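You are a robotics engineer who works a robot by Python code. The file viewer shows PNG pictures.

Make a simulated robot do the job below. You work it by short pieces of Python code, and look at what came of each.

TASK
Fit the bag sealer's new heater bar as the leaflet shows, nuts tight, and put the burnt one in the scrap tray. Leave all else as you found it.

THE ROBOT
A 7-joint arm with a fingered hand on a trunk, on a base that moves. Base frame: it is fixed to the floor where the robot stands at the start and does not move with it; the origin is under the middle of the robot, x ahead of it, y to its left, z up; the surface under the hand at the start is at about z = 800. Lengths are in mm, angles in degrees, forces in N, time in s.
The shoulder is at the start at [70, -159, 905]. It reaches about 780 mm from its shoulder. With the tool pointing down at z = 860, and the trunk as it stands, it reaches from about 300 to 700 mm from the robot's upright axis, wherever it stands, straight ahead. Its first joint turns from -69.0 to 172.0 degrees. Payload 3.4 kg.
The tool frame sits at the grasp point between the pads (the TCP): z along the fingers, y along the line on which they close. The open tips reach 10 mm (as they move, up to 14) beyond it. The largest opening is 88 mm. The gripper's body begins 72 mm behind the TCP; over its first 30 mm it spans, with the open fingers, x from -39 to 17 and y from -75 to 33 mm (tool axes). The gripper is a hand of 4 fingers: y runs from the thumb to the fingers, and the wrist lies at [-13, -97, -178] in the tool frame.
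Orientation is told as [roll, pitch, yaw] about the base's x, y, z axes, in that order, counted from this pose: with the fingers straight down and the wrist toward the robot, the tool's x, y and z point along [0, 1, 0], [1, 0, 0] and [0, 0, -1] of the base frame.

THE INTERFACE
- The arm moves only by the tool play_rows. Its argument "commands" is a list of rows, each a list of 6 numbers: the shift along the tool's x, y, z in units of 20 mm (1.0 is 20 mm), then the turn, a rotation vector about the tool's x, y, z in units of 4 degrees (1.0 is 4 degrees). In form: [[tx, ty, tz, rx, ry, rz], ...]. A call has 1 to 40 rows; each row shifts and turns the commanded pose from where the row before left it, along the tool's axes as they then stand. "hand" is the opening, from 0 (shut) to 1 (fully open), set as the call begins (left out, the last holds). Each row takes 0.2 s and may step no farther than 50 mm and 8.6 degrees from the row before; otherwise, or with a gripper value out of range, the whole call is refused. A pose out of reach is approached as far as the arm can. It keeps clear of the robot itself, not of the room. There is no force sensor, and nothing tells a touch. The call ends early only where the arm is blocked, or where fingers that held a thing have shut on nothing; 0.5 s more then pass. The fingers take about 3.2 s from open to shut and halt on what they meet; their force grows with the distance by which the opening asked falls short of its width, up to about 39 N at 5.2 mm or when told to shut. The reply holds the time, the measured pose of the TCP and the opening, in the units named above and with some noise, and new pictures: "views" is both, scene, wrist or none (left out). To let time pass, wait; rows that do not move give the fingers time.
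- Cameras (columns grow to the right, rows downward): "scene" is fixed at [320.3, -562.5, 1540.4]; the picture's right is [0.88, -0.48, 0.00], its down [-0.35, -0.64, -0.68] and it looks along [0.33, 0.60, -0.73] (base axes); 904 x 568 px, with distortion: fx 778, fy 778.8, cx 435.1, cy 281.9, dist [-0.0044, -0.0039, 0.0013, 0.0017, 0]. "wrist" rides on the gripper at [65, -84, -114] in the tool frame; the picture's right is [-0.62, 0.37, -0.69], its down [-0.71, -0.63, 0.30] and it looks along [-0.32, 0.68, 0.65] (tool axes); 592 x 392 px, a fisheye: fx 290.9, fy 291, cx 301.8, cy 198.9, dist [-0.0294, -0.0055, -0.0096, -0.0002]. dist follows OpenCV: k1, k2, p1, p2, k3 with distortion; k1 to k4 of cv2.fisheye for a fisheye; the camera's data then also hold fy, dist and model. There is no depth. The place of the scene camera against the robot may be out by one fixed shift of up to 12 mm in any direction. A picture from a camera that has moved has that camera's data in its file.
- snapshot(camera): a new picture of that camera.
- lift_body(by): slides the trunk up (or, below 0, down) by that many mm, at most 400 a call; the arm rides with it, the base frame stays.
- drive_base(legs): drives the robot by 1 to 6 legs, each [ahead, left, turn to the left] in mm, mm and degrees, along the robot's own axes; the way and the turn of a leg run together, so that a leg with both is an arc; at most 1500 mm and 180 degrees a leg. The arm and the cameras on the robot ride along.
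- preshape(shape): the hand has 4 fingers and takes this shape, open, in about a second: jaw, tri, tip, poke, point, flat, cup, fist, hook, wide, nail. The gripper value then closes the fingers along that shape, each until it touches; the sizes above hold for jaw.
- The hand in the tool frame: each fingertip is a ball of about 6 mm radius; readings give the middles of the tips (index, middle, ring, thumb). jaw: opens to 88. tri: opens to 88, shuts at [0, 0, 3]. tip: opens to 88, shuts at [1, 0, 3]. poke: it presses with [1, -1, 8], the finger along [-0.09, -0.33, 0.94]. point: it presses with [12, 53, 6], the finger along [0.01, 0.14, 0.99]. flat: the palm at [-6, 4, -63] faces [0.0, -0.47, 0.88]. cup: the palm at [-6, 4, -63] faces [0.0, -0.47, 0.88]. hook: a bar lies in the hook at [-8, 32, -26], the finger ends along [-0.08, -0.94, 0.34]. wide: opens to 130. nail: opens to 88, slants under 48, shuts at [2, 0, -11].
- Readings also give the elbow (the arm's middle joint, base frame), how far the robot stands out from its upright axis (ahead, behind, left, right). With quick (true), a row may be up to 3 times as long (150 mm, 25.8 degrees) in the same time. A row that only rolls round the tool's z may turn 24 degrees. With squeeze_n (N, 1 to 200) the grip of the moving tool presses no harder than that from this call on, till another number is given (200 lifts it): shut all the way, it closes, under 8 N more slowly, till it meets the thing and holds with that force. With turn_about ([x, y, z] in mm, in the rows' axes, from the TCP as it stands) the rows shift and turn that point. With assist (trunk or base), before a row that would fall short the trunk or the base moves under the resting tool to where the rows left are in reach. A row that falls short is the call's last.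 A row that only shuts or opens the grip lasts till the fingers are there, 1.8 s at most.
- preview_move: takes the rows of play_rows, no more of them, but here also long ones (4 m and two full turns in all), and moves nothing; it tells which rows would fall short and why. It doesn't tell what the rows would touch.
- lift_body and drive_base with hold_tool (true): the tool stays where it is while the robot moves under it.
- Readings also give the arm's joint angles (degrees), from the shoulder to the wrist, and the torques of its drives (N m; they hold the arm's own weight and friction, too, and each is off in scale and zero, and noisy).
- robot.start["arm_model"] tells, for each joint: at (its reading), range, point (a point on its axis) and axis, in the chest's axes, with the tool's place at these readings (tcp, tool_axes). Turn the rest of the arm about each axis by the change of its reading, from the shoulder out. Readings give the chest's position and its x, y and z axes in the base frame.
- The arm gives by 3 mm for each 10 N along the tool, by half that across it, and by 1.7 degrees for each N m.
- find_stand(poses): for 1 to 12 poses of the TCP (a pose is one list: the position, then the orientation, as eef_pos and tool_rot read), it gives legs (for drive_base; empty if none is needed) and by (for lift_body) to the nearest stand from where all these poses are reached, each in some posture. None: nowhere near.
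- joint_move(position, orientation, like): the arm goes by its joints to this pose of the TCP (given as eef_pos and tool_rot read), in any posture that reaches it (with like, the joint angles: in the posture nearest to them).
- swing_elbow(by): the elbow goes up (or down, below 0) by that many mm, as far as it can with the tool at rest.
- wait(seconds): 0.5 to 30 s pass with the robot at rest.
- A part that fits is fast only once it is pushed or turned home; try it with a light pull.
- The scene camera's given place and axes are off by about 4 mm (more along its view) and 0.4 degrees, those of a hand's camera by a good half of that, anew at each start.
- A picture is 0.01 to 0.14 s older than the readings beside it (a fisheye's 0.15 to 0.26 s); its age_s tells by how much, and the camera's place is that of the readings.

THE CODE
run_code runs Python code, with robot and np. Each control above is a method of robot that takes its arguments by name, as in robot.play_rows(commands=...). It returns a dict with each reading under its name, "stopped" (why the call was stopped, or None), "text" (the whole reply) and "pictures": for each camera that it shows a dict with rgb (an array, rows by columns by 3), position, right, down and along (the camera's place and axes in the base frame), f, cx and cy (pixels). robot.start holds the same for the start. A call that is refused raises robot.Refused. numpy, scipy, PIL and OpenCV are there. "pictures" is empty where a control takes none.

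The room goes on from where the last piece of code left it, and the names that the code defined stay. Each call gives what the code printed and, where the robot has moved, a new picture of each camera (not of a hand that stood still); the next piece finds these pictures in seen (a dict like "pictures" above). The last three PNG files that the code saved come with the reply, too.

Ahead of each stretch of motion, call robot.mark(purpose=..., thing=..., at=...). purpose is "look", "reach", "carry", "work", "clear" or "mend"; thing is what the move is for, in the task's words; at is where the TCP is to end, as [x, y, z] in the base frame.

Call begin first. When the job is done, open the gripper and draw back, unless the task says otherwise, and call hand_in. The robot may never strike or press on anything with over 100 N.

Request:
begin()

```text
The code runs in /workdir/runs/start0.
clock: 0.0
eef_pos: [439.1, 128.2, 1040.7]
tool_rot: [0.0, 0.0, 0.0]
opening: 87.6
shape: jaw
fingertips: [[5.1, 49.2, 2.5], [-8.9, 50.0, 3.6], [-23.1, 49.8, 0.0], [0.2, -49.9, 1.0]]
joint angles: [143.8, 2.8, 83.5, 71.3, 107.7, 90.2, -112.5]
joint torques: [6.72, 4.47, 4.5, -3.12, -0.34, -0.22, 0.06]
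elbow: [238.7, -142.5, 1130.3]
trunk travel left (down, up): [-527.0, 313.0]
robot x, y, heading: [2.5, 2.3, -0.1]
stands out: [503.0, 225.0, 226.0, 226.0]
chest position: [-0.8, -0.7, 904.8]
chest axes: [[1.0, 0.0, -0.0004], [0.0, 1.0, 0.0004], [0.0004, -0.0004, 1.0]]
at 0 s; pictures: scene, wrist
```

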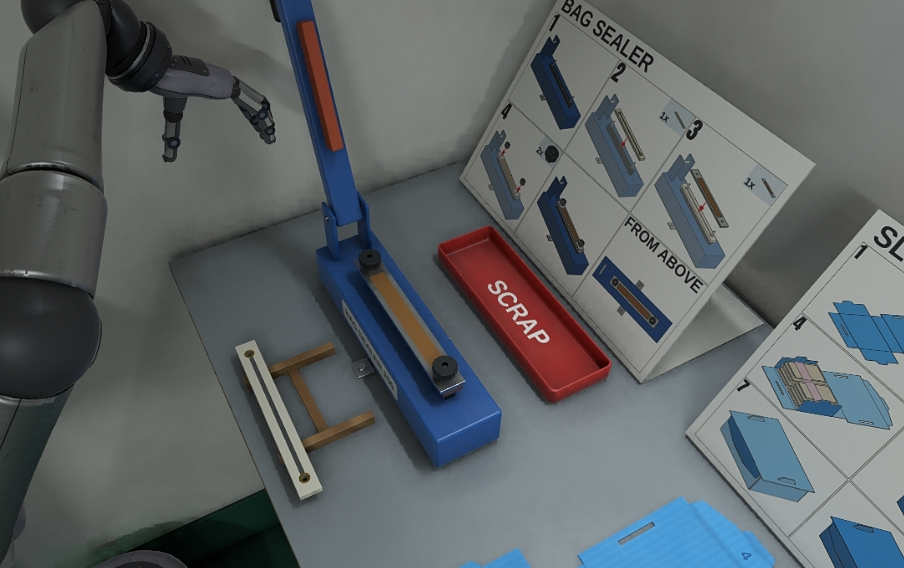

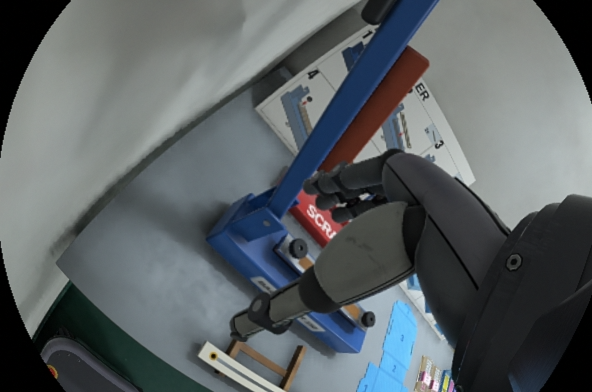

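```python
from PIL import Image
import cv2
print(robot.start.keys())
print(robot.start['arm_model'])
S=robot.start['pictures']['scene']; W=robot.start['pictures']['wrist']
print({k:v for k,v in S.items() if k!='rgb'}); print({k:v for k,v in W.items() if k!='rgb'})
def crop(p,box,s,name):
    im=Image.fromarray(p['rgb'] if isinstance(p,dict) else p).crop(box)
    im=im.resize((int(im.width*s),int(im.height*s)),Image.LANCZOS); im.save(name)
crop(S,(450,0,830,390),3.5,'a.png')
crop(S,(220,200,520,510),4,'b.png')
crop(W,(170,0,490,392),3.5,'c.png')
```

```text
dict_keys(['stopped', 'text', 'clock', 'eef_pos', 'tool_rot', 'opening', 'shape', 'fingertips', 'joint angles', 'joint torques', 'elbow', 'trunk travel left (down, up)', 'robot x, y, heading', 'stands out', 'chest position', 'chest axes', 'pictures', 'arm_model'])
{'at': [143.82, 2.81, 83.46, 71.25, 107.7, 90.17, -112.51], 'range': [[-66.0, 170.0], [-23.0, 147.0], [-147.0, 147.0], [2.0, 144.0], [-164.0, 164.0], [-115.0, 115.0], [-172.0, 172.0]], 'point': [[69.6, -91.8, 0.3], [69.6, -158.4, 0.4], [119.0, -162.5, 68.0], [237.9, -143.7, 225.1], [281.1, -67.8, 269.0], [341.5, 115.9, 315.2], [374.6, 115.9, 271.3]], 'axis': [[0.0, -1.0, 0.0004], [0.8074, -0.0002, -0.59], [0.5893, -0.0488, 0.8065], [-0.7988, 0.114, 0.5906], [0.3037, 0.924, 0.2325], [-0.7376, 0.3825, -0.5565], [0.6022, -0.0004, -0.7984]], 'slides': [False, False, False, False, False, False, False], 'tcp': [438.5, 128.4, 137.4], 'tool_axes': [[0.0, 1.0, -0.0005], [1.0, 0.0, 0.0005], [0.0005, -0.0005, -1.0]]}
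{'position': array([ 320.3, -562.5, 1540.4]), 'right': array([ 0.8799, -0.4752,  0.    ]), 'down': array([-0.3463, -0.6413, -0.6847]), 'along': array([ 0.3254,  0.6024, -0.7288]), 'f': 778.0, 'cx': 435.1, 'cy': 281.9, 'fy': 778.8, 'dist': array([-0.0044, -0.0039,  0.0013,  0.0017,  0.    ]), 'model': 'radial', 'age_s': 0.096}
{'position': array([ 356.3,  191.7, 1154.8]), 'right': array([ 0.3681, -0.6195,  0.6934]), 'down': array([-0.63  , -0.7146, -0.3041]), 'along': array([ 0.6839, -0.325 , -0.6533]), 'f': 290.9, 'cx': 301.8, 'cy': 198.9, 'fy': 291.0, 'dist': array([-0.0294, -0.0055, -0.0096, -0.0002]), 'model': 'fisheye', 'age_s': 0.2}
at 0 s; pictures: a.png, b.png, c.png
```

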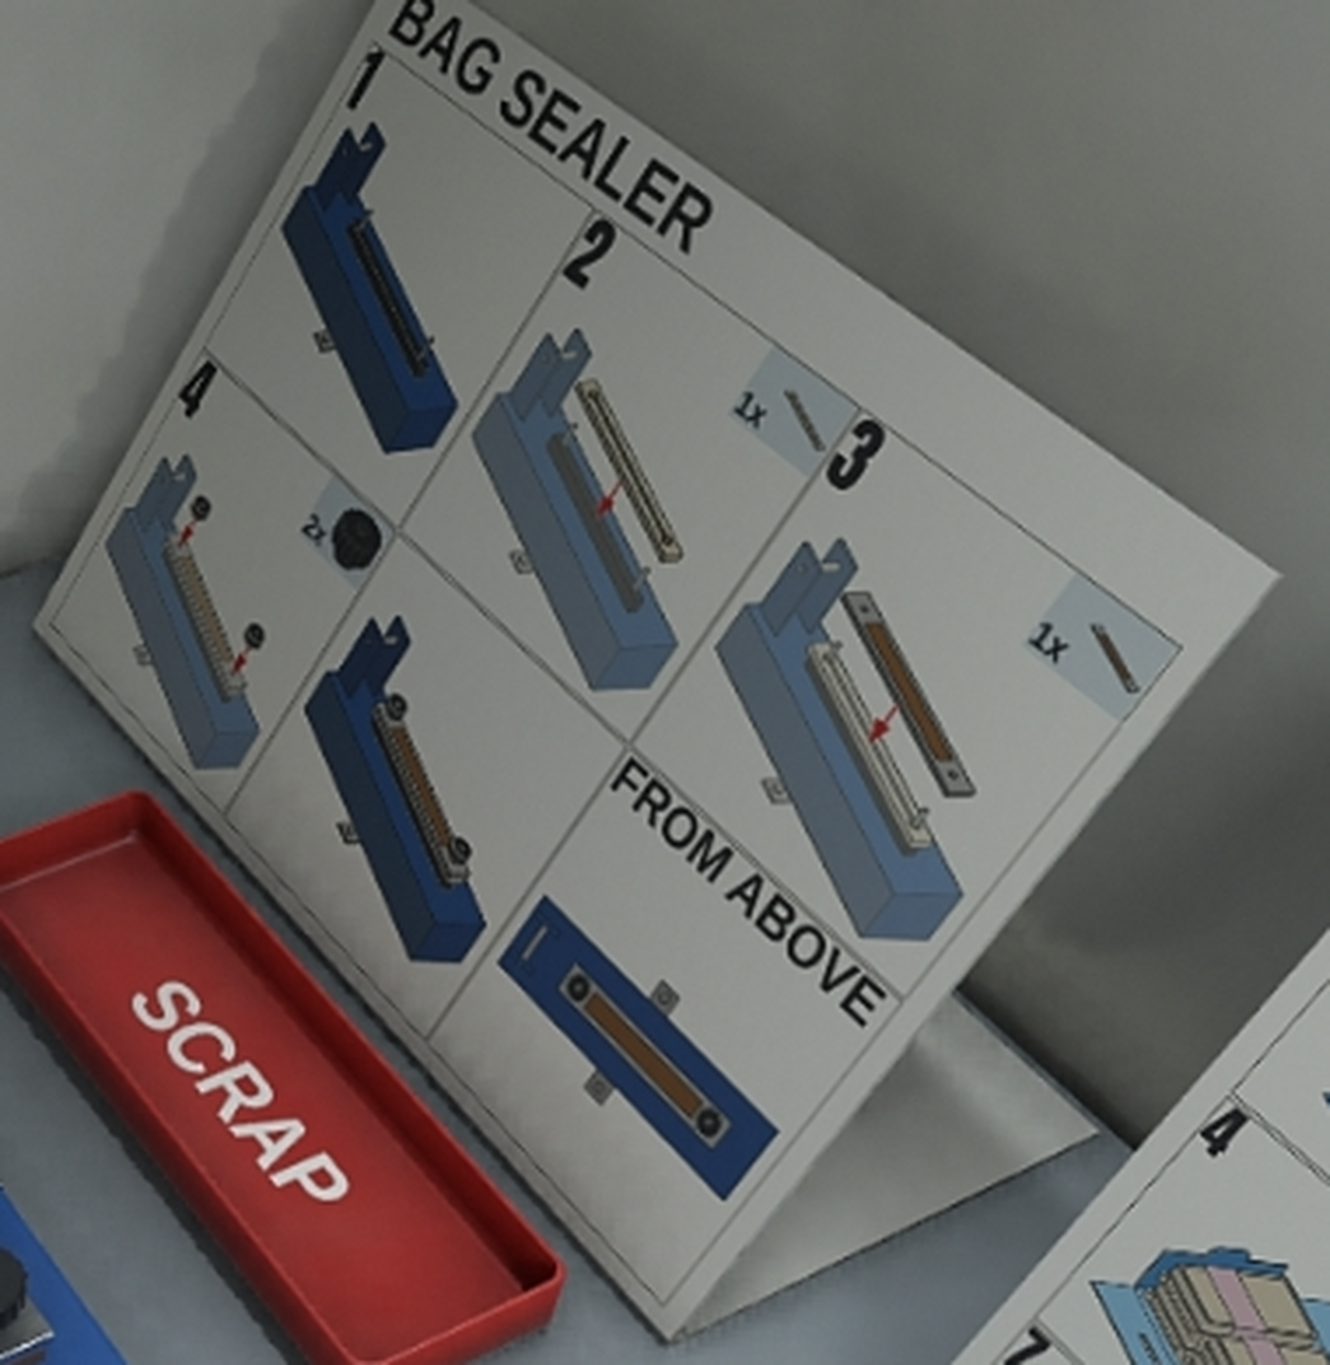

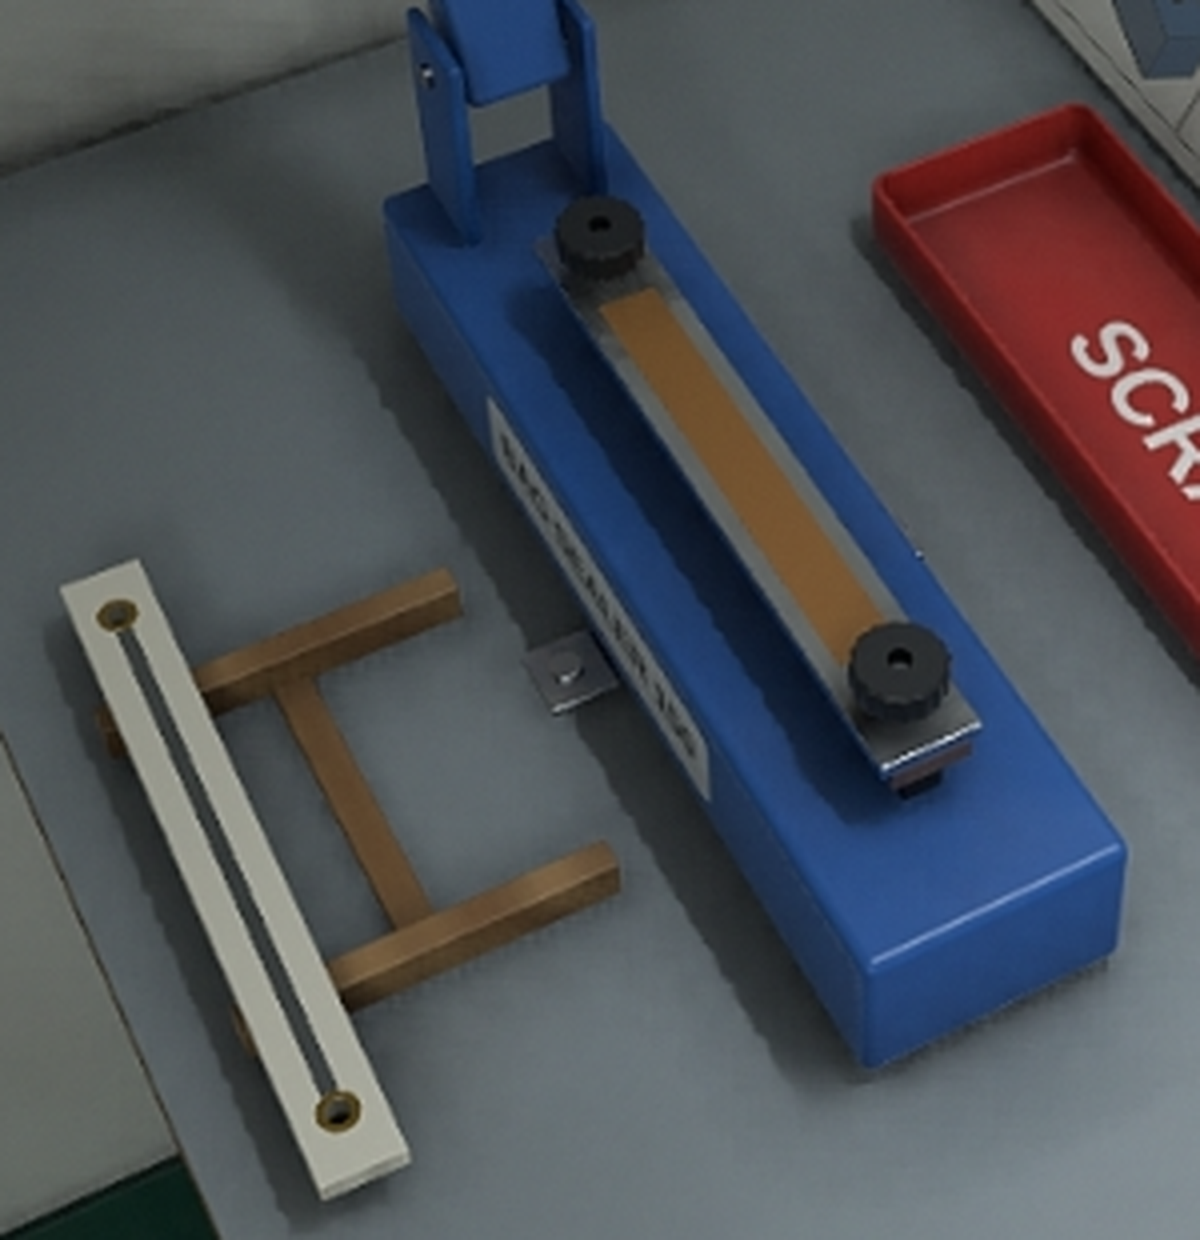

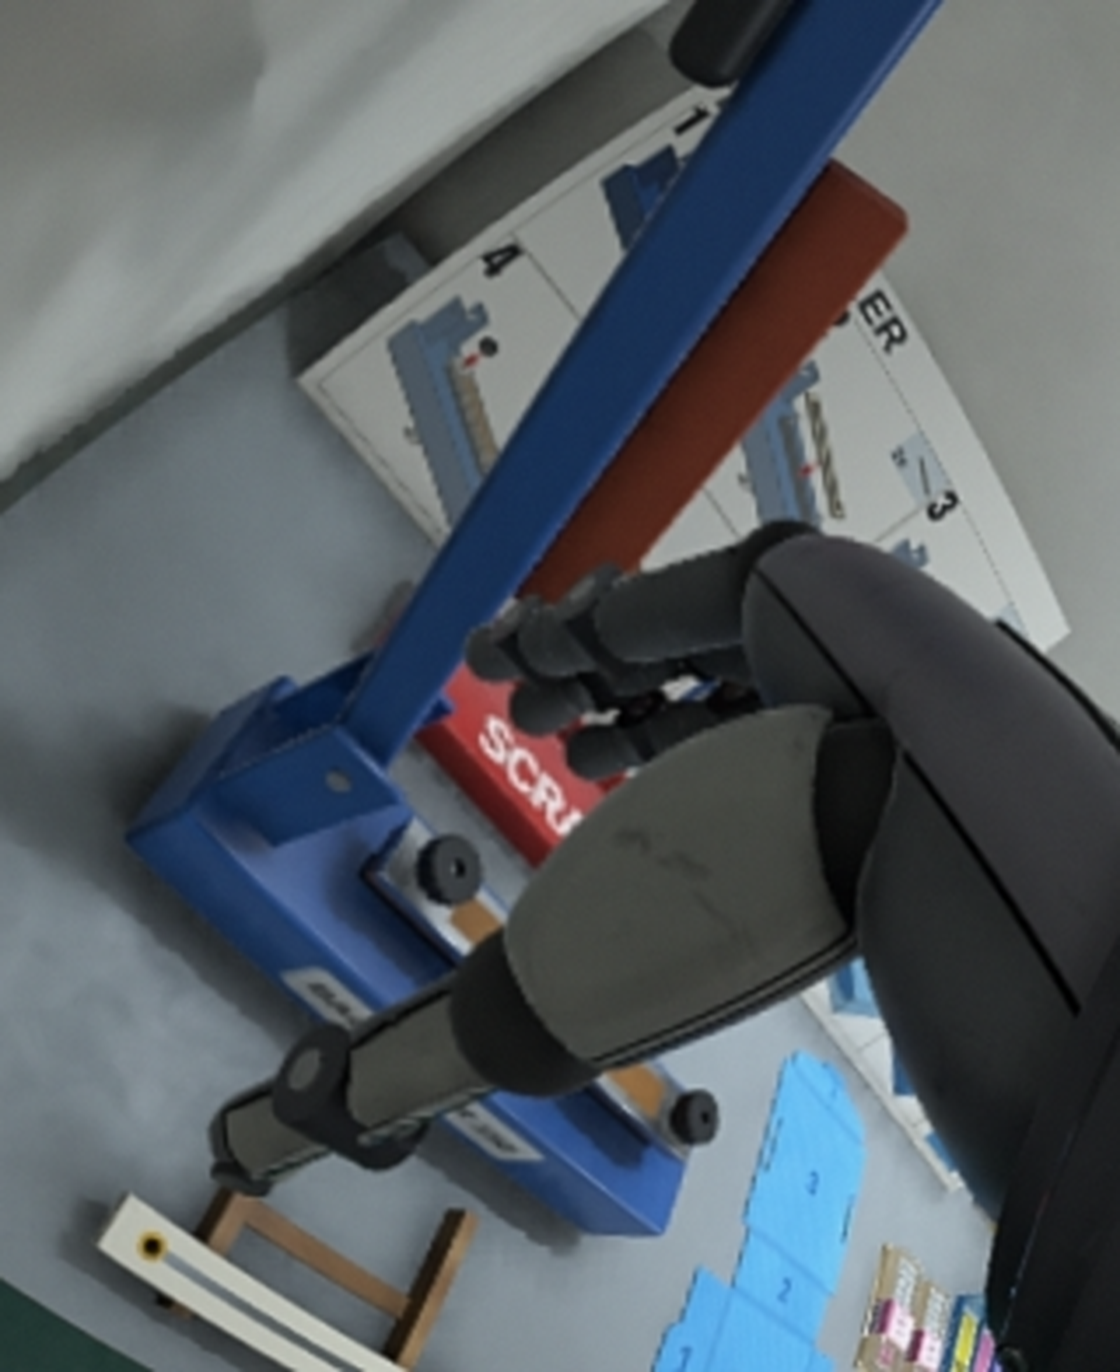

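```python
from scipy.spatial.transform import Rotation as Rot
import time
def snap(cam,n=1):
    ps=[robot.snapshot(camera=cam)['pictures'][cam] for _ in range(n)]
    p=dict(ps[-1]); p['rgb']=np.mean([q['rgb'].astype(float) for q in ps],0).round().astype(np.uint8)
    for k in ['position','right','down','along']:
        p[k]=np.mean([q[k] for q in ps],0)
    return p
def KM(p): return np.array([[p['f'],0,p['cx']],[0,p['fy'],p['cy']],[0,0,1.]])
def RM(p):
    R=np.array([p['right'],p['down'],p['along']]).T
    u,s,vt=np.linalg.svd(R); return u@vt
def ray(p,uv):
    a=np.array(uv,float).reshape(1,1,2)
    if p['model']=='fisheye': n=cv2.fisheye.undistortPoints(a,KM(p),np.array(p['dist'],float))
    else: n=cv2.undistortPoints(a,KM(p),np.array(p['dist'],float))
    d=RM(p)@np.array([*n.ravel(),1]); return np.array(p['position'],float),d/np.linalg.norm(d)
def proj(p,X):
    X=np.array(X,float).reshape(-1,3); c=(X-p['position'])@RM(p)
    if p['model']=='fisheye':
        r=np.hypot(c[:,0],c[:,1]); th=np.arctan2(r,c[:,2]); k=p['dist']
        td=th*(1+k[0]*th**2+k[1]*th**4+k[2]*th**6+k[3]*th**8)
        o=np.c_[p['f']*td*c[:,0]/r+p['cx'],p['fy']*td*c[:,1]/r+p['cy']]
    else:
        o=cv2.projectPoints(c,np.zeros(3),np.zeros(3),KM(p),np.array(p['dist'],float))[0].reshape(-1,2)
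    return o.squeeze()
def onz(p,uv,z):
    o,d=ray(p,uv); return o+d*(z-o[2])/d[2]
def tri(obs):
    A=np.zeros((3,3));b=np.zeros(3);rs=[ray(p,uv) for p,uv in obs]
    for o,d in rs:
        M=np.eye(3)-np.outer(d,d);A+=M;b+=M@o
    X=np.linalg.solve(A,b)
    return X.round(1),[round(float(np.linalg.norm(np.cross(X-o,d))),1) for o,d in rs]
from PIL import ImageDraw
def gcrop(p,box,s,name,pts=None,gamma=1.0,step=10,lines=None):
    a=p['rgb'] if isinstance(p,dict) else p
    a=(255*(a/255.)**gamma).astype(np.uint8)
    im=Image.fromarray(a).crop(box); im=im.resize((int(im.width*s),int(im.height*s)),Image.BICUBIC)
    d=ImageDraw.Draw(im)
    T=lambda u,v:((u-box[0]+.5)*s,(v-box[1]+.5)*s)
    for u in range(-(-box[0]//step)*step,box[2],step):
        x,_=T(u,0); d.line([x,0,x,8],fill='yellow'); d.text((x+2,8),str(u),fill='yellow')
        for v in range(-(-box[1]//step)*step,box[3],step):
            x,y=T(u,v); d.rectangle([x-.5,y-.5,x+.5,y+.5],fill='yellow')
    for v in range(-(-box[1]//step)*step,box[3],step):
        _,y=T(0,v); d.line([0,y,8,y],fill='yellow'); d.text((10,y-5),str(v),fill='yellow')
    if pts is not None:
        for u,v in np.array(pts).reshape(-1,2):
            x,y=T(u,v); d.ellipse([x-2,y-2,x+2,y+2],outline='red')
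    if lines is not None:
        for L in lines: d.line([T(u,v) for u,v in L],fill='lime')
    im.save(name)
np.set_printoptions(precision=2,suppress=True,linewidth=150)
t=time.time()
S0=snap('scene',8); W0=snap('wrist',8); print(time.time()-t)
print(W0['position'])
gcrop(S0,(340,230,480,410),7,'a.png',gamma=.7)
gcrop(S0,(220,325,390,510),7,'b.png',gamma=.7)
gcrop(W0,(190,180,400,392),6,'c.png',gamma=.7)
```

```text
12.117192029953003
[ 356.3  191.7 1154.8]
at 0 s; pictures: a.png, b.png, c.png
```

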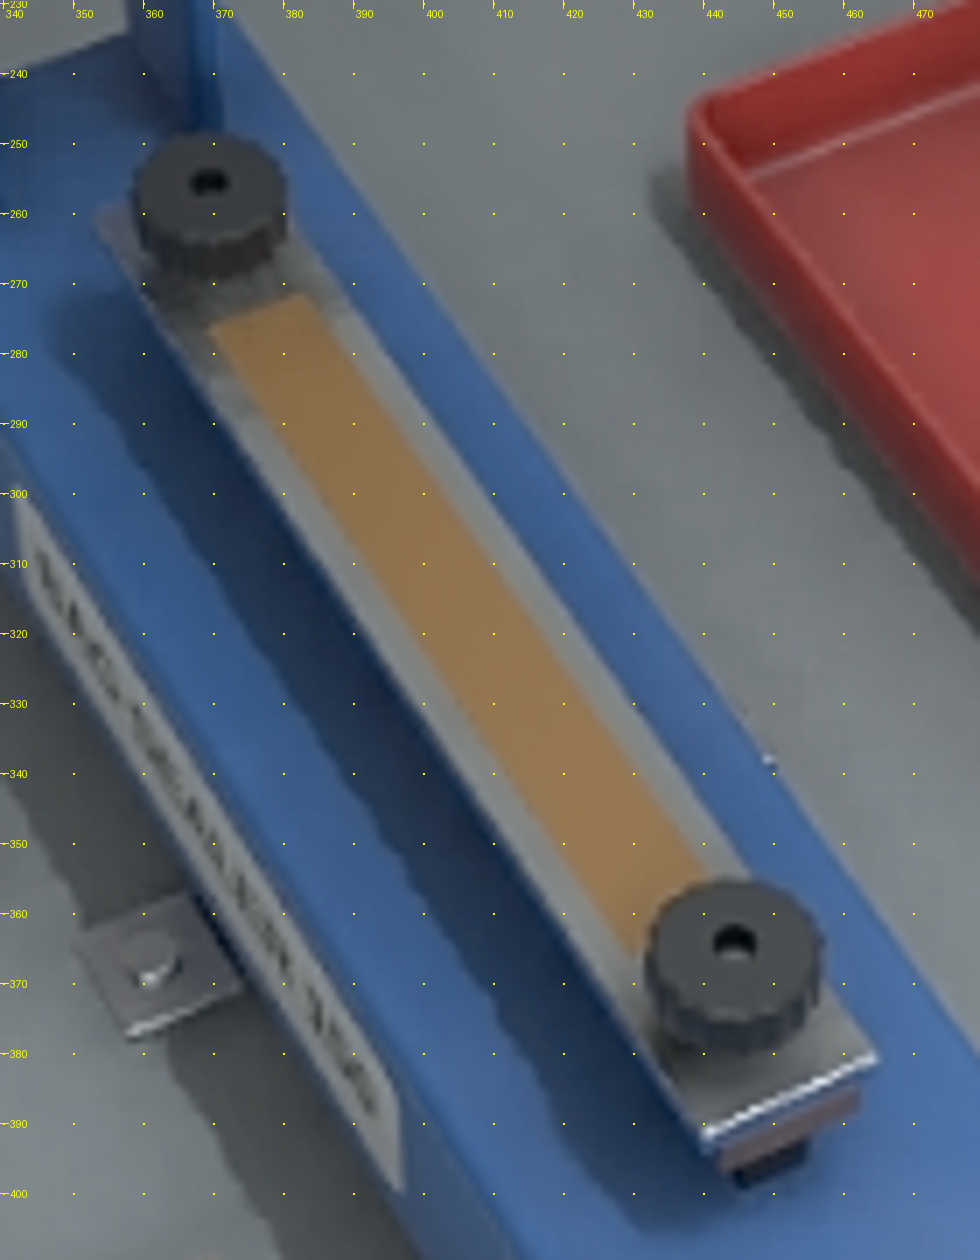

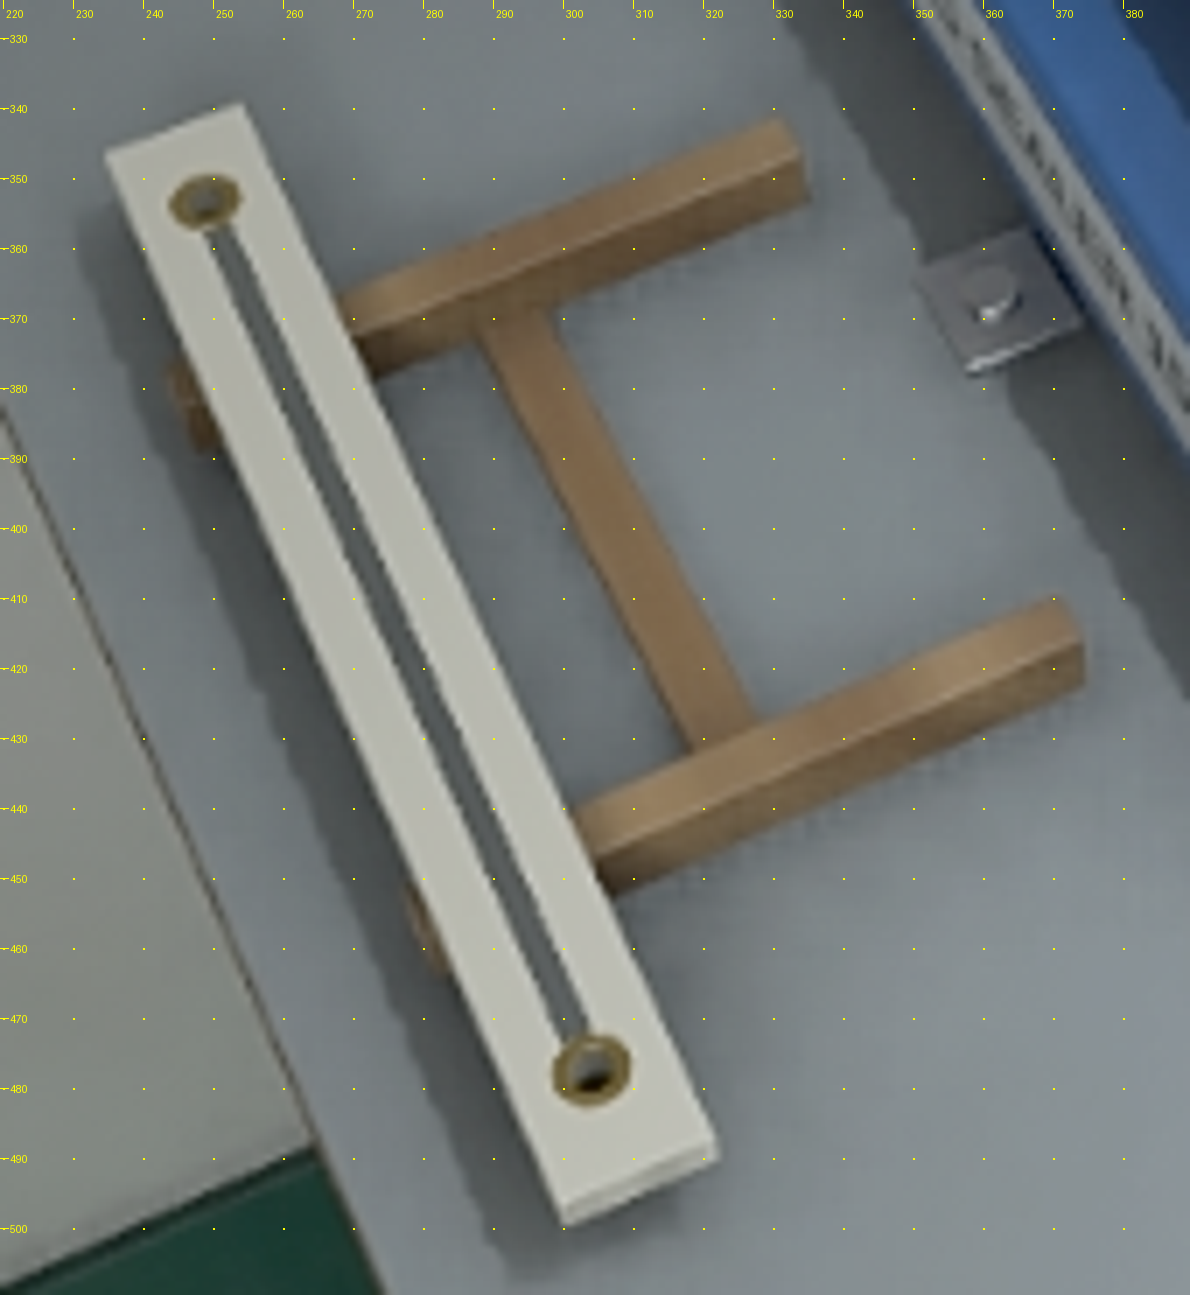

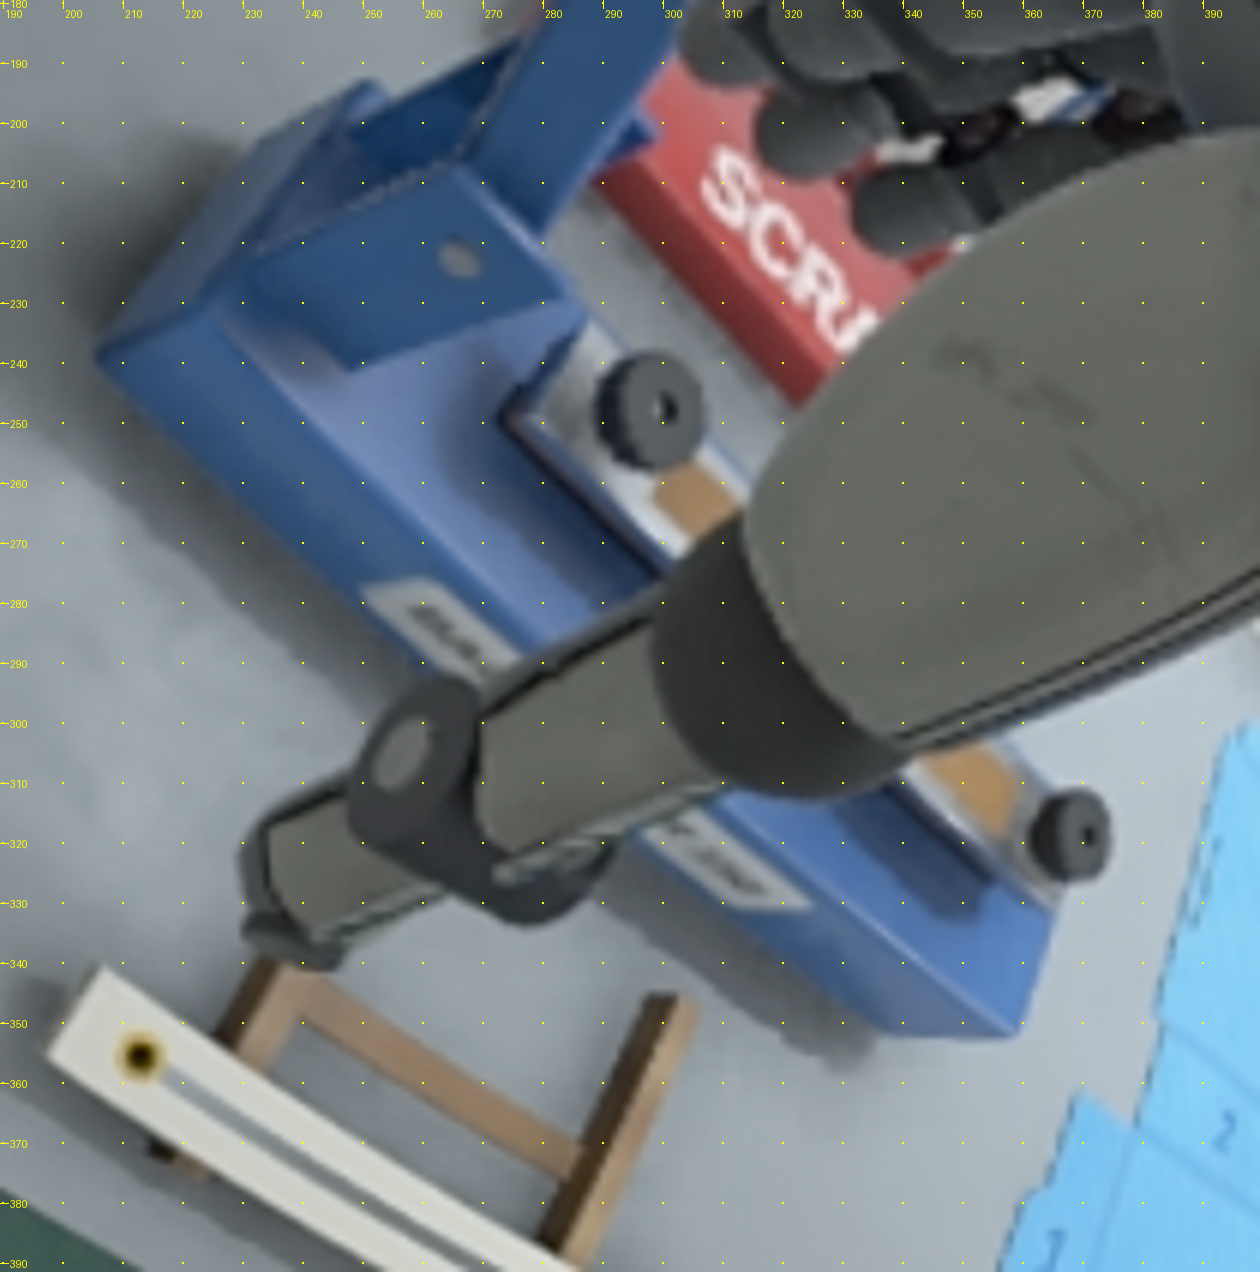

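```python
pairs={'nutA':((369.4,255.7),(299.6,247.6)),'nutB':((444.4,364.2),(370.3,318.7)),'eyeA':((248.8,353.4),(213,355.6)),
'barc1':((234.3,346.4),(197.3,355.3)),'barc2':((254,339.2),(206.7,340.5)),'hinge':((326.5,218.5),(266,222.3)),
'base_top_near':((437.5,441.5),(359,351.7)),'base_top_far':((316,251),(223.5,231.5)),'rack1':((371,409.5),(302.3,345.2)),'rack2':((374.3,416.3),(305.8,346.5)),
'tape':((369.2,276.2),(298,262)),'label':((341.7,298.5),(261,275.7)),'label2':((396.7,386.5),(325,330.7)),'label3':((397,399.5),(312,331))}
for k,(a,b) in pairs.items(): print(k,*tri([(S0,a),(W0,b)]))
for k,uv in {'tablecorner':(169,262),'edge':(264,488),'edge2':(299,567),'tray1':(438,260),'tray2':(550,404),'tray3':(609,376),'leaf1':(459,179),'leaf2':(641,383),'basebottom':(437,467),'tab':(358,377.5)}.items(): print(k,onz(S0,uv,800))
gcrop(S0,(130,0,400,280),4.5,'a.png',gamma=.7,step=20,pts=proj(S0,[np.array(robot.start['eef_pos'])+[f[1],f[0],-f[2]] for f in robot.start['fingertips']]))
gcrop(W0,(190,130,420,392),5,'b.png',gamma=.7,step=20,pts=proj(W0,[np.array(robot.start['eef_pos'])+[f[1],f[0],-f[2]] for f in robot.start['fingertips']]))
print(robot.snapshot(camera='wrist')['text'])
```

```text
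nutA [557.8  36.4 904.6] [0.8, 0.8]
nutB [ 559.7 -140.6  902.1] [1.0, 1.0]
eyeA [398.3  27.5 830.6] [3.9, 3.9]
barc1 [387.1  45.3 830.6] [4.2, 4.2]
barc2 [410.3  44.7 830.7] [3.6, 3.6]
hinge [532.7  99.1 923.7] [1.0, 1.0]
base_top_near [ 523.8 -193.8  859.5] [2.0, 2.0]
base_top_far [520.1 114.  865. ] [3.1, 3.1]
rack1 [ 490.4 -102.5  820.4] [2.1, 2.1]
rack2 [ 491.3 -111.2  819.3] [3.3, 3.3]
tape [549.7  20.  890.5] [1.9, 1.9]
label [519.2  36.4 852.5] [2.4, 2.4]
label2 [ 520.6 -107.5  849.9] [2.2, 2.2]
label3 [ 520.  -106.4  823.7] [1.6, 1.6]
tablecorner [354.28 251.47 800.  ]
edge [ 352.78 -125.29  800.  ]
edge2 [ 353.85 -221.57  800.  ]
tray1 [673.41  83.08 800.  ]
tray2 [ 675.37 -180.    800.  ]
tray3 [ 758.31 -180.19  800.  ]
leaf1 [782.16 217.7  800.  ]
leaf2 [ 784.93 -205.92  800.  ]
basebottom [ 523.95 -189.57  800.  ]
tab [498.5  -42.54 800.  ]
taken
at 0 s; pictures: a.png, b.png
```

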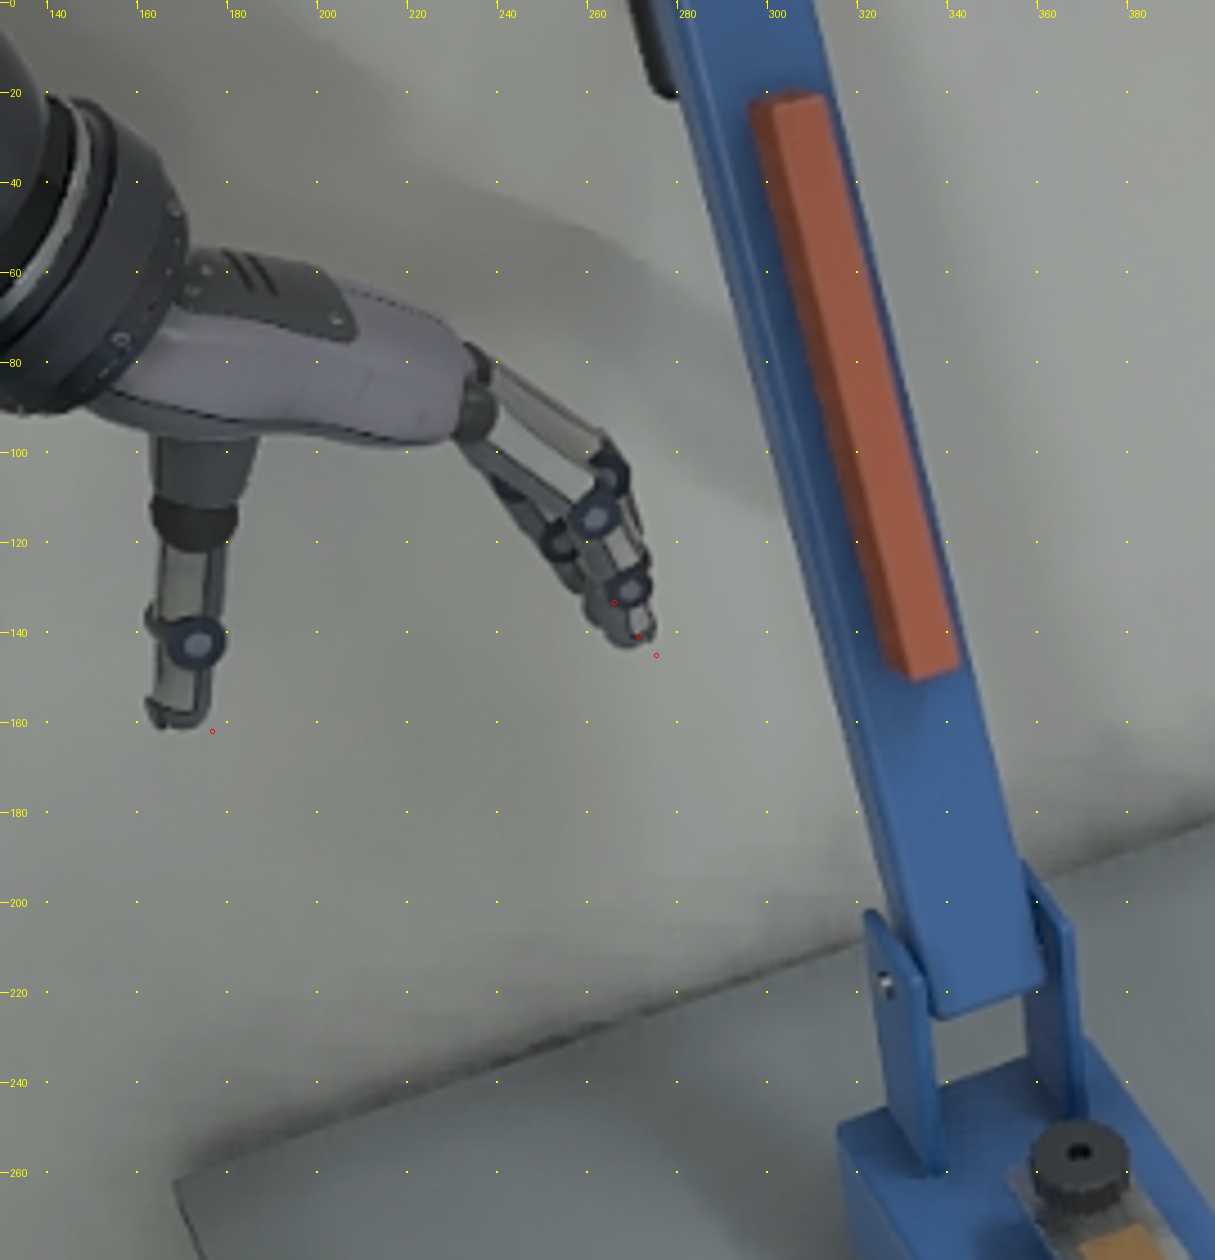

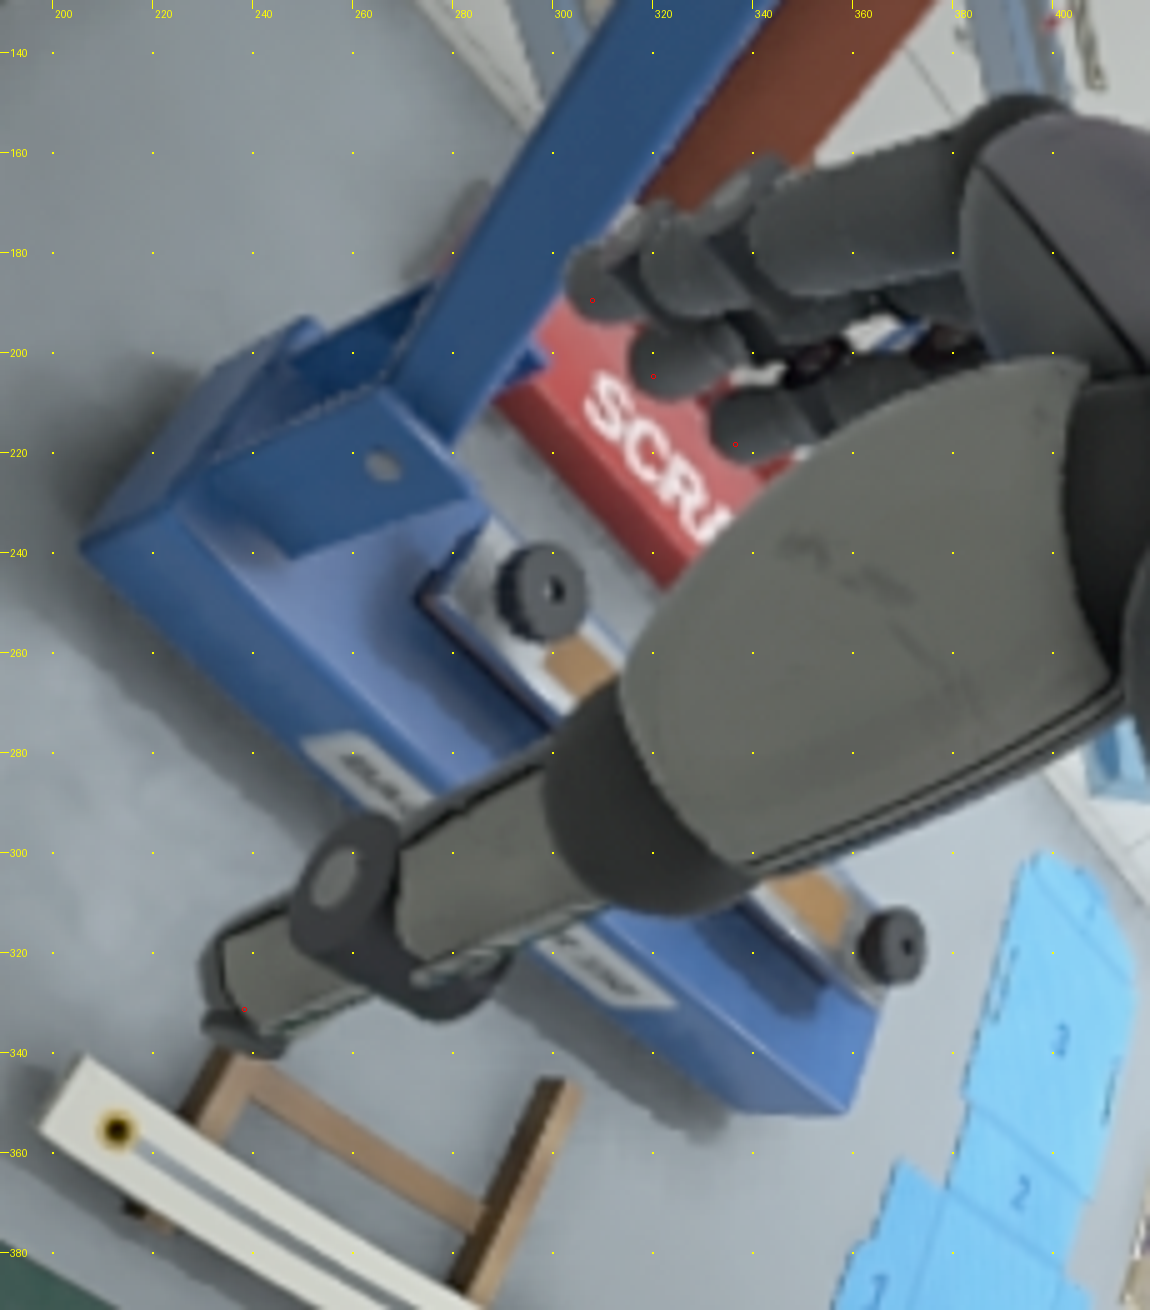

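```python
R0=np.array([[0,1,0],[1,0,0],[0,0,-1.]]).T
def Rof(rpy): return Rot.from_euler('xyz',rpy,degrees=True).as_matrix()@R0
def rpyof(R): return Rot.from_matrix(R@R0.T).as_euler('xyz',degrees=True)
def row(p0,Ra,p1,Rb):
    return [*(Ra.T@(np.array(p1,float)-p0)/20),*(Rot.from_matrix(Ra.T@Rb).as_rotvec(degrees=True)/4)]
cp=np.array(robot.start['eef_pos'],float); cR=Rof([0,0,0])
def prev(poses):
    p,R=cp,cR;rows=[]
    for q,o in poses:
        Rb=Rof(o if np.ndim(o) else [0,0,o]);rows.append([float(x) for x in row(p,R,q,Rb)]);p,R=np.array(q,float),Rb
    return robot.preview_move(commands=rows)
print('pad top',tri([(S0,(301.5,22.5)),(W0,(429,62))]), tri([(S0,(296,21.5)),(W0,(408,46))]))
print('grip',tri([(S0,(277,21)),(W0,(370,23))]))
for P in ([560,-141,901],[558,36,901]):
    up=[P[0],P[1],960]
    for seq in ([0,30,60,90,105,120,135,150,165,180,200,220],[0,-15,-30,-45,-60,-75,-90,-105,-120]):
        r=prev([(up,0)]+[(P,y) for y in seq]); print(P,seq); print(r['text'])
```

```text
pad top (array([ 551. ,  153.9, 1138.1]), [3.1, 3.1]) (array([ 550.3,  169.9, 1131.9]), [3.1, 3.1])
grip (array([ 537.5,  195.7, 1123. ]), [3.6, 3.6])
[560, -141, 901] [0, 30, 60, 90, 105, 120, 135, 150, 165, 180, 200, 220]
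would fall short: row 4, 5, 6, 7, 8, 9, 10, 11, 12, 13 (row 4: joint 7 at its end (1 is at the shoulder); short by 0.0 mm and 28.0 degrees; the last pose is in reach with the trunk moved by 100.0 mm; with assist the robot looks for a place from which the rows are in reach)
fingertips at the last pose, as now bent (base frame): [[526.0, -177.0, 900.0], [516.0, -166.0, 899.0], [507.0, -156.0, 902.0], [598.0, -109.0, 901.0]]
[560, -141, 901] [0, -15, -30, -45, -60, -75, -90, -105, -120]
every row is in reach
fingertips at the last pose, as now bent (base frame): [[540.0, -186.0, 900.0], [527.0, -180.0, 899.0], [515.0, -173.0, 902.0], [585.0, -98.0, 901.0]]
[558, 36, 901] [0, 30, 60, 90, 105, 120, 135, 150, 165, 180, 200, 220]
would fall short: row 4, 5, 6, 7, 8, 9, 10, 11, 12, 13 (row 4: joint 7 at its end (1 is at the shoulder); short by 0.0 mm and 13.0 degrees; no clear posture reaches the last pose from here; it does with the base 100.0 mm ahead and 0.0 to the left and the trunk moved by 150.0; with assist the robot looks for a place from which the rows are in reach)
fingertips at the last pose, as now bent (base frame): [[524.0, 0.0, 900.0], [514.0, 11.0, 899.0], [505.0, 21.0, 902.0], [596.0, 68.0, 901.0]]
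[558, 36, 901] [0, -15, -30, -45, -60, -75, -90, -105, -120]
would fall short: row 8, 9, 10 (row 8: the arm would meet the robot's body; short by 0.0 mm and 9.0 degrees; no clear posture reaches the last pose from here; it does with the base 71.0 mm ahead and 71.0 to the left; with assist the robot looks for a place from which the rows are in reach)
fingertips at the last pose, as now bent (base frame): [[538.0, -9.0, 900.0], [525.0, -3.0, 899.0], [513.0, 4.0, 902.0], [583.0, 79.0, 901.0]]
at 0 s; pictures: scene, wrist
```

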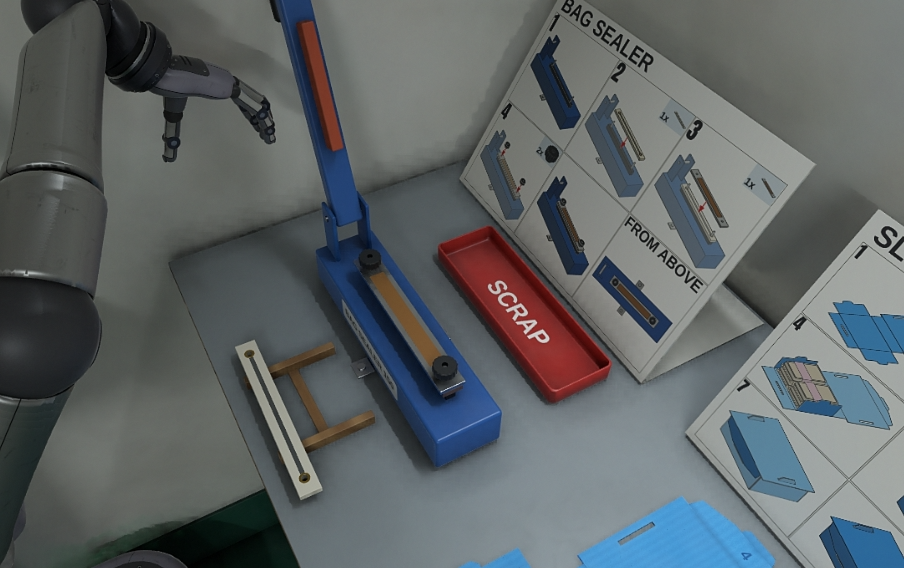

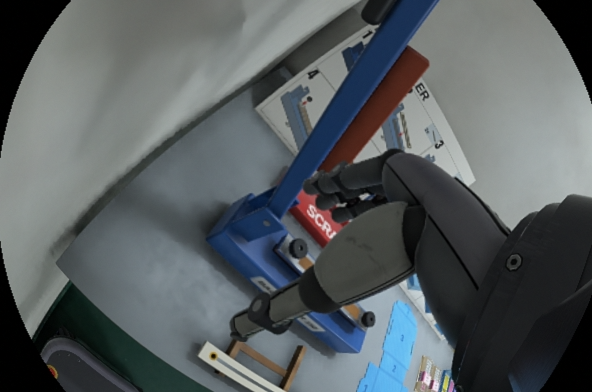

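```python
from scipy.optimize import least_squares
AM=robot.start['arm_model']; q_at=np.array(AM['at']); PT=np.array(AM['point']); AX=np.array(AM['axis']); AX/=np.linalg.norm(AX,axis=1)[:,None]; RG=np.array(AM['range'])
def rod(a,t):
    K=np.array([[0,-a[2],a[1]],[a[2],0,-a[0]],[-a[1],a[0],0]]);return np.eye(3)+np.sin(t)*K+(1-np.cos(t))*K@K
def fk(q,ch=(-0.8,-0.7,904.8)):
    R=np.eye(3);t=np.zeros(3);pts=[]
    for i in range(7):
        pts.append(R@PT[i]+t+ch)
        Ri=rod(AX[i],np.radians(q[i]-q_at[i])); t=t+R@(PT[i]-Ri@PT[i]); R=R@Ri
    return R@np.array(AM['tcp'])+t+ch,R@np.array(AM['tool_axes']).T,np.array(pts)
def ik(P,R,q0,ch,w=0.02):
    def f(q):
        p,Rq,_=fk(q,ch); return np.r_[p-P,3*Rot.from_matrix(Rq.T@R).as_rotvec(degrees=True),w*(q-q0)]
    s=least_squares(f,np.clip(q0,RG[:,0]+.1,RG[:,1]-.1),bounds=(RG[:,0],RG[:,1])); return s.x,np.linalg.norm(s.fun[:6])
for dz in (0,150,300):
  for P in ([560,-141,901],[558,36,901]):
    q=q_at.copy()
    for s in np.linspace(0,1,6):
        ch=np.array([-.8,-.7,904.8+dz*s]); q,e=ik(cp,Rof([0,0,0]),q,ch)
    for s in np.linspace(0,1,6): q,e=ik(cp+(P-cp)*s,Rof([0,0,0]),q,ch)
    print(dz,P)
    for y in range(0,181,10):
        q,e=ik(np.array(P),Rof([0,0,y]),q,ch)
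        if y%30==0: print('  ',y,q.round(),round(e,1),fk(q,ch)[2][3].round())
```

```text
0 [560, -141, 901]
   0 [ 130.   45.   68.   94.   91.   70. -132.] 0.0 [ 240. -340. 1035.]
   30 [ 123.   50.   76.   88.  105.   65. -171.] 0.0 [ 242. -354. 1009.]
   60 [  99.   52.  109.   97.   90.   76. -172.] 74.4 [ 260. -362.  944.]
   90 [134.  19.  19.  52.  11. -85. -90.] 0.1 [ 279. -240. 1074.]
   120 [ 116.   11.   32.   19.    1. -115. -110.] 4.9 [ 329. -199. 1005.]
   150 [ 123.    8.   22.   32.   -0. -115. -139.] 31.5 [ 316. -190. 1035.]
   180 [ 128.    1.   12.   38.   -7. -115. -172.] 42.8 [ 308. -159. 1054.]
0 [558, 36, 901]
   0 [ 128.   17.   70.   83.   94.   71. -115.] 0.0 [ 291. -216. 1068.]
   30 [ 121.   25.   78.   83.  100.   63. -150.] 0.0 [ 299. -251. 1038.]
   60 [ 100.   27.  107.   84.   90.   74. -172.] 32.2 [ 325. -262.  959.]
   90 [ 105.   32.   99.   96.   90.   63. -172.] 111.1 [ 312. -283.  974.]
   120 [ 113.   -9.   23.   11.   20. -107.  -96.] 8.5 [ 331. -104.  990.]
   150 [ 114.  -10.   38.   14.    1. -115. -120.] 36.1 [327. -95. 995.]
   180 [ 121.  -13.   26.   25.   -0. -115. -152.] 55.8 [ 313.  -85. 1023.]
150 [560, -141, 901]
   0 [ 124.   46.   51.  105.   75.   51. -115.] 0.0 [ 254. -344. 1158.]
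   30 [ 118.   52.   58.   99.   96.   42. -165.] 0.0 [ 245. -365. 1130.]
   60 [ 125.   51.   48.  107.   90.   32. -172.] 62.1 [ 238. -363. 1149.]
   90 [ 127.    6.   -7.   66.   41.  -72. -116.] 0.0 [ 308. -191. 1199.]
   120 [ 114.    5.   -5.   42.   31.  -95. -130.] 0.0 [ 335. -185. 1143.]
   150 [ 101.    4.   15.   17.    4. -115. -146.] 5.5 [ 349. -172. 1080.]
   180 [ 104.    1.   21.   24.  -16. -115. -172.] 12.8 [ 347. -156. 1099.]
150 [558, 36, 901]
   0 [119.  16.  58.  94.  79.  57. -97.] 0.0 [ 317. -213. 1177.]
   30 [ 115.   25.   62.   93.   87.   43. -136.] 0.0 [ 314. -254. 1154.]
   60 [ 100.   31.   81.   92.   90.   48. -172.] 23.2 [ 320. -280. 1093.]
   90 [ 129.   20.   39.  104.   90.    6. -172.] 90.2 [ 293. -239. 1206.]
   120 [ 111.  -12.    3.   36.   37.  -88. -114.] 0.0 [ 334. -100. 1128.]
   150 [  99.  -15.    1.   11.   29. -108. -131.] 17.6 [ 340.  -86. 1069.]
   180 [ 100.  -19.    3.   11.   13. -114. -158.] 32.7 [ 334.  -66. 1072.]
300 [560, -141, 901]
   0 [112.  34.  34.  99.  51.  34. -86.] 0.0 [ 301. -302. 1274.]
   30 [ 118.   26.   18.   93.   51.   -0. -102.] 0.0 [ 306. -275. 1302.]
   60 [ 115.   20.   10.   80.   37.  -30. -107.] 0.0 [ 320. -251. 1291.]
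   90 [ 106.   16.   11.   59.   26.  -58. -118.] 0.0 [ 336. -232. 1253.]
   120 [  92.    9.   11.   29.   17.  -86. -131.] 0.0 [ 347. -198. 1186.]
   150 [  84.    3.    8.   11.    9. -102. -152.] 13.4 [ 344. -169. 1147.]
   180 [  82.    2.   56.   12.  -53. -107. -172.] 18.1 [ 344. -146. 1149.]
300 [558, 36, 901]
   0 [105.   8.  45.  88.  61.  46. -78.] 0.0 [ 344. -176. 1259.]
   30 [ 109.   11.   38.   88.   64.   20. -106.] 0.0 [ 340. -193. 1273.]
   60 [ 115.   -8.   10.   78.   63.  -24. -106.] 0.0 [ 332. -117. 1295.]
   90 [ 106.  -10.    5.   59.   47.  -51. -111.] 0.0 [ 341. -109. 1255.]
   120 [  84.  -12.   -1.   14.   35.  -85. -116.] 0.2 [ 338. -101. 1150.]
   150 [  84.  -15.   -1.   11.   26.  -93. -138.] 25.2 [ 335.  -87. 1149.]
   180 [  85.  -19.    1.   11.   10.  -99. -161.] 39.1 [ 329.  -67. 1152.]
at 0 s; pictures: none, as the robot has not moved
```

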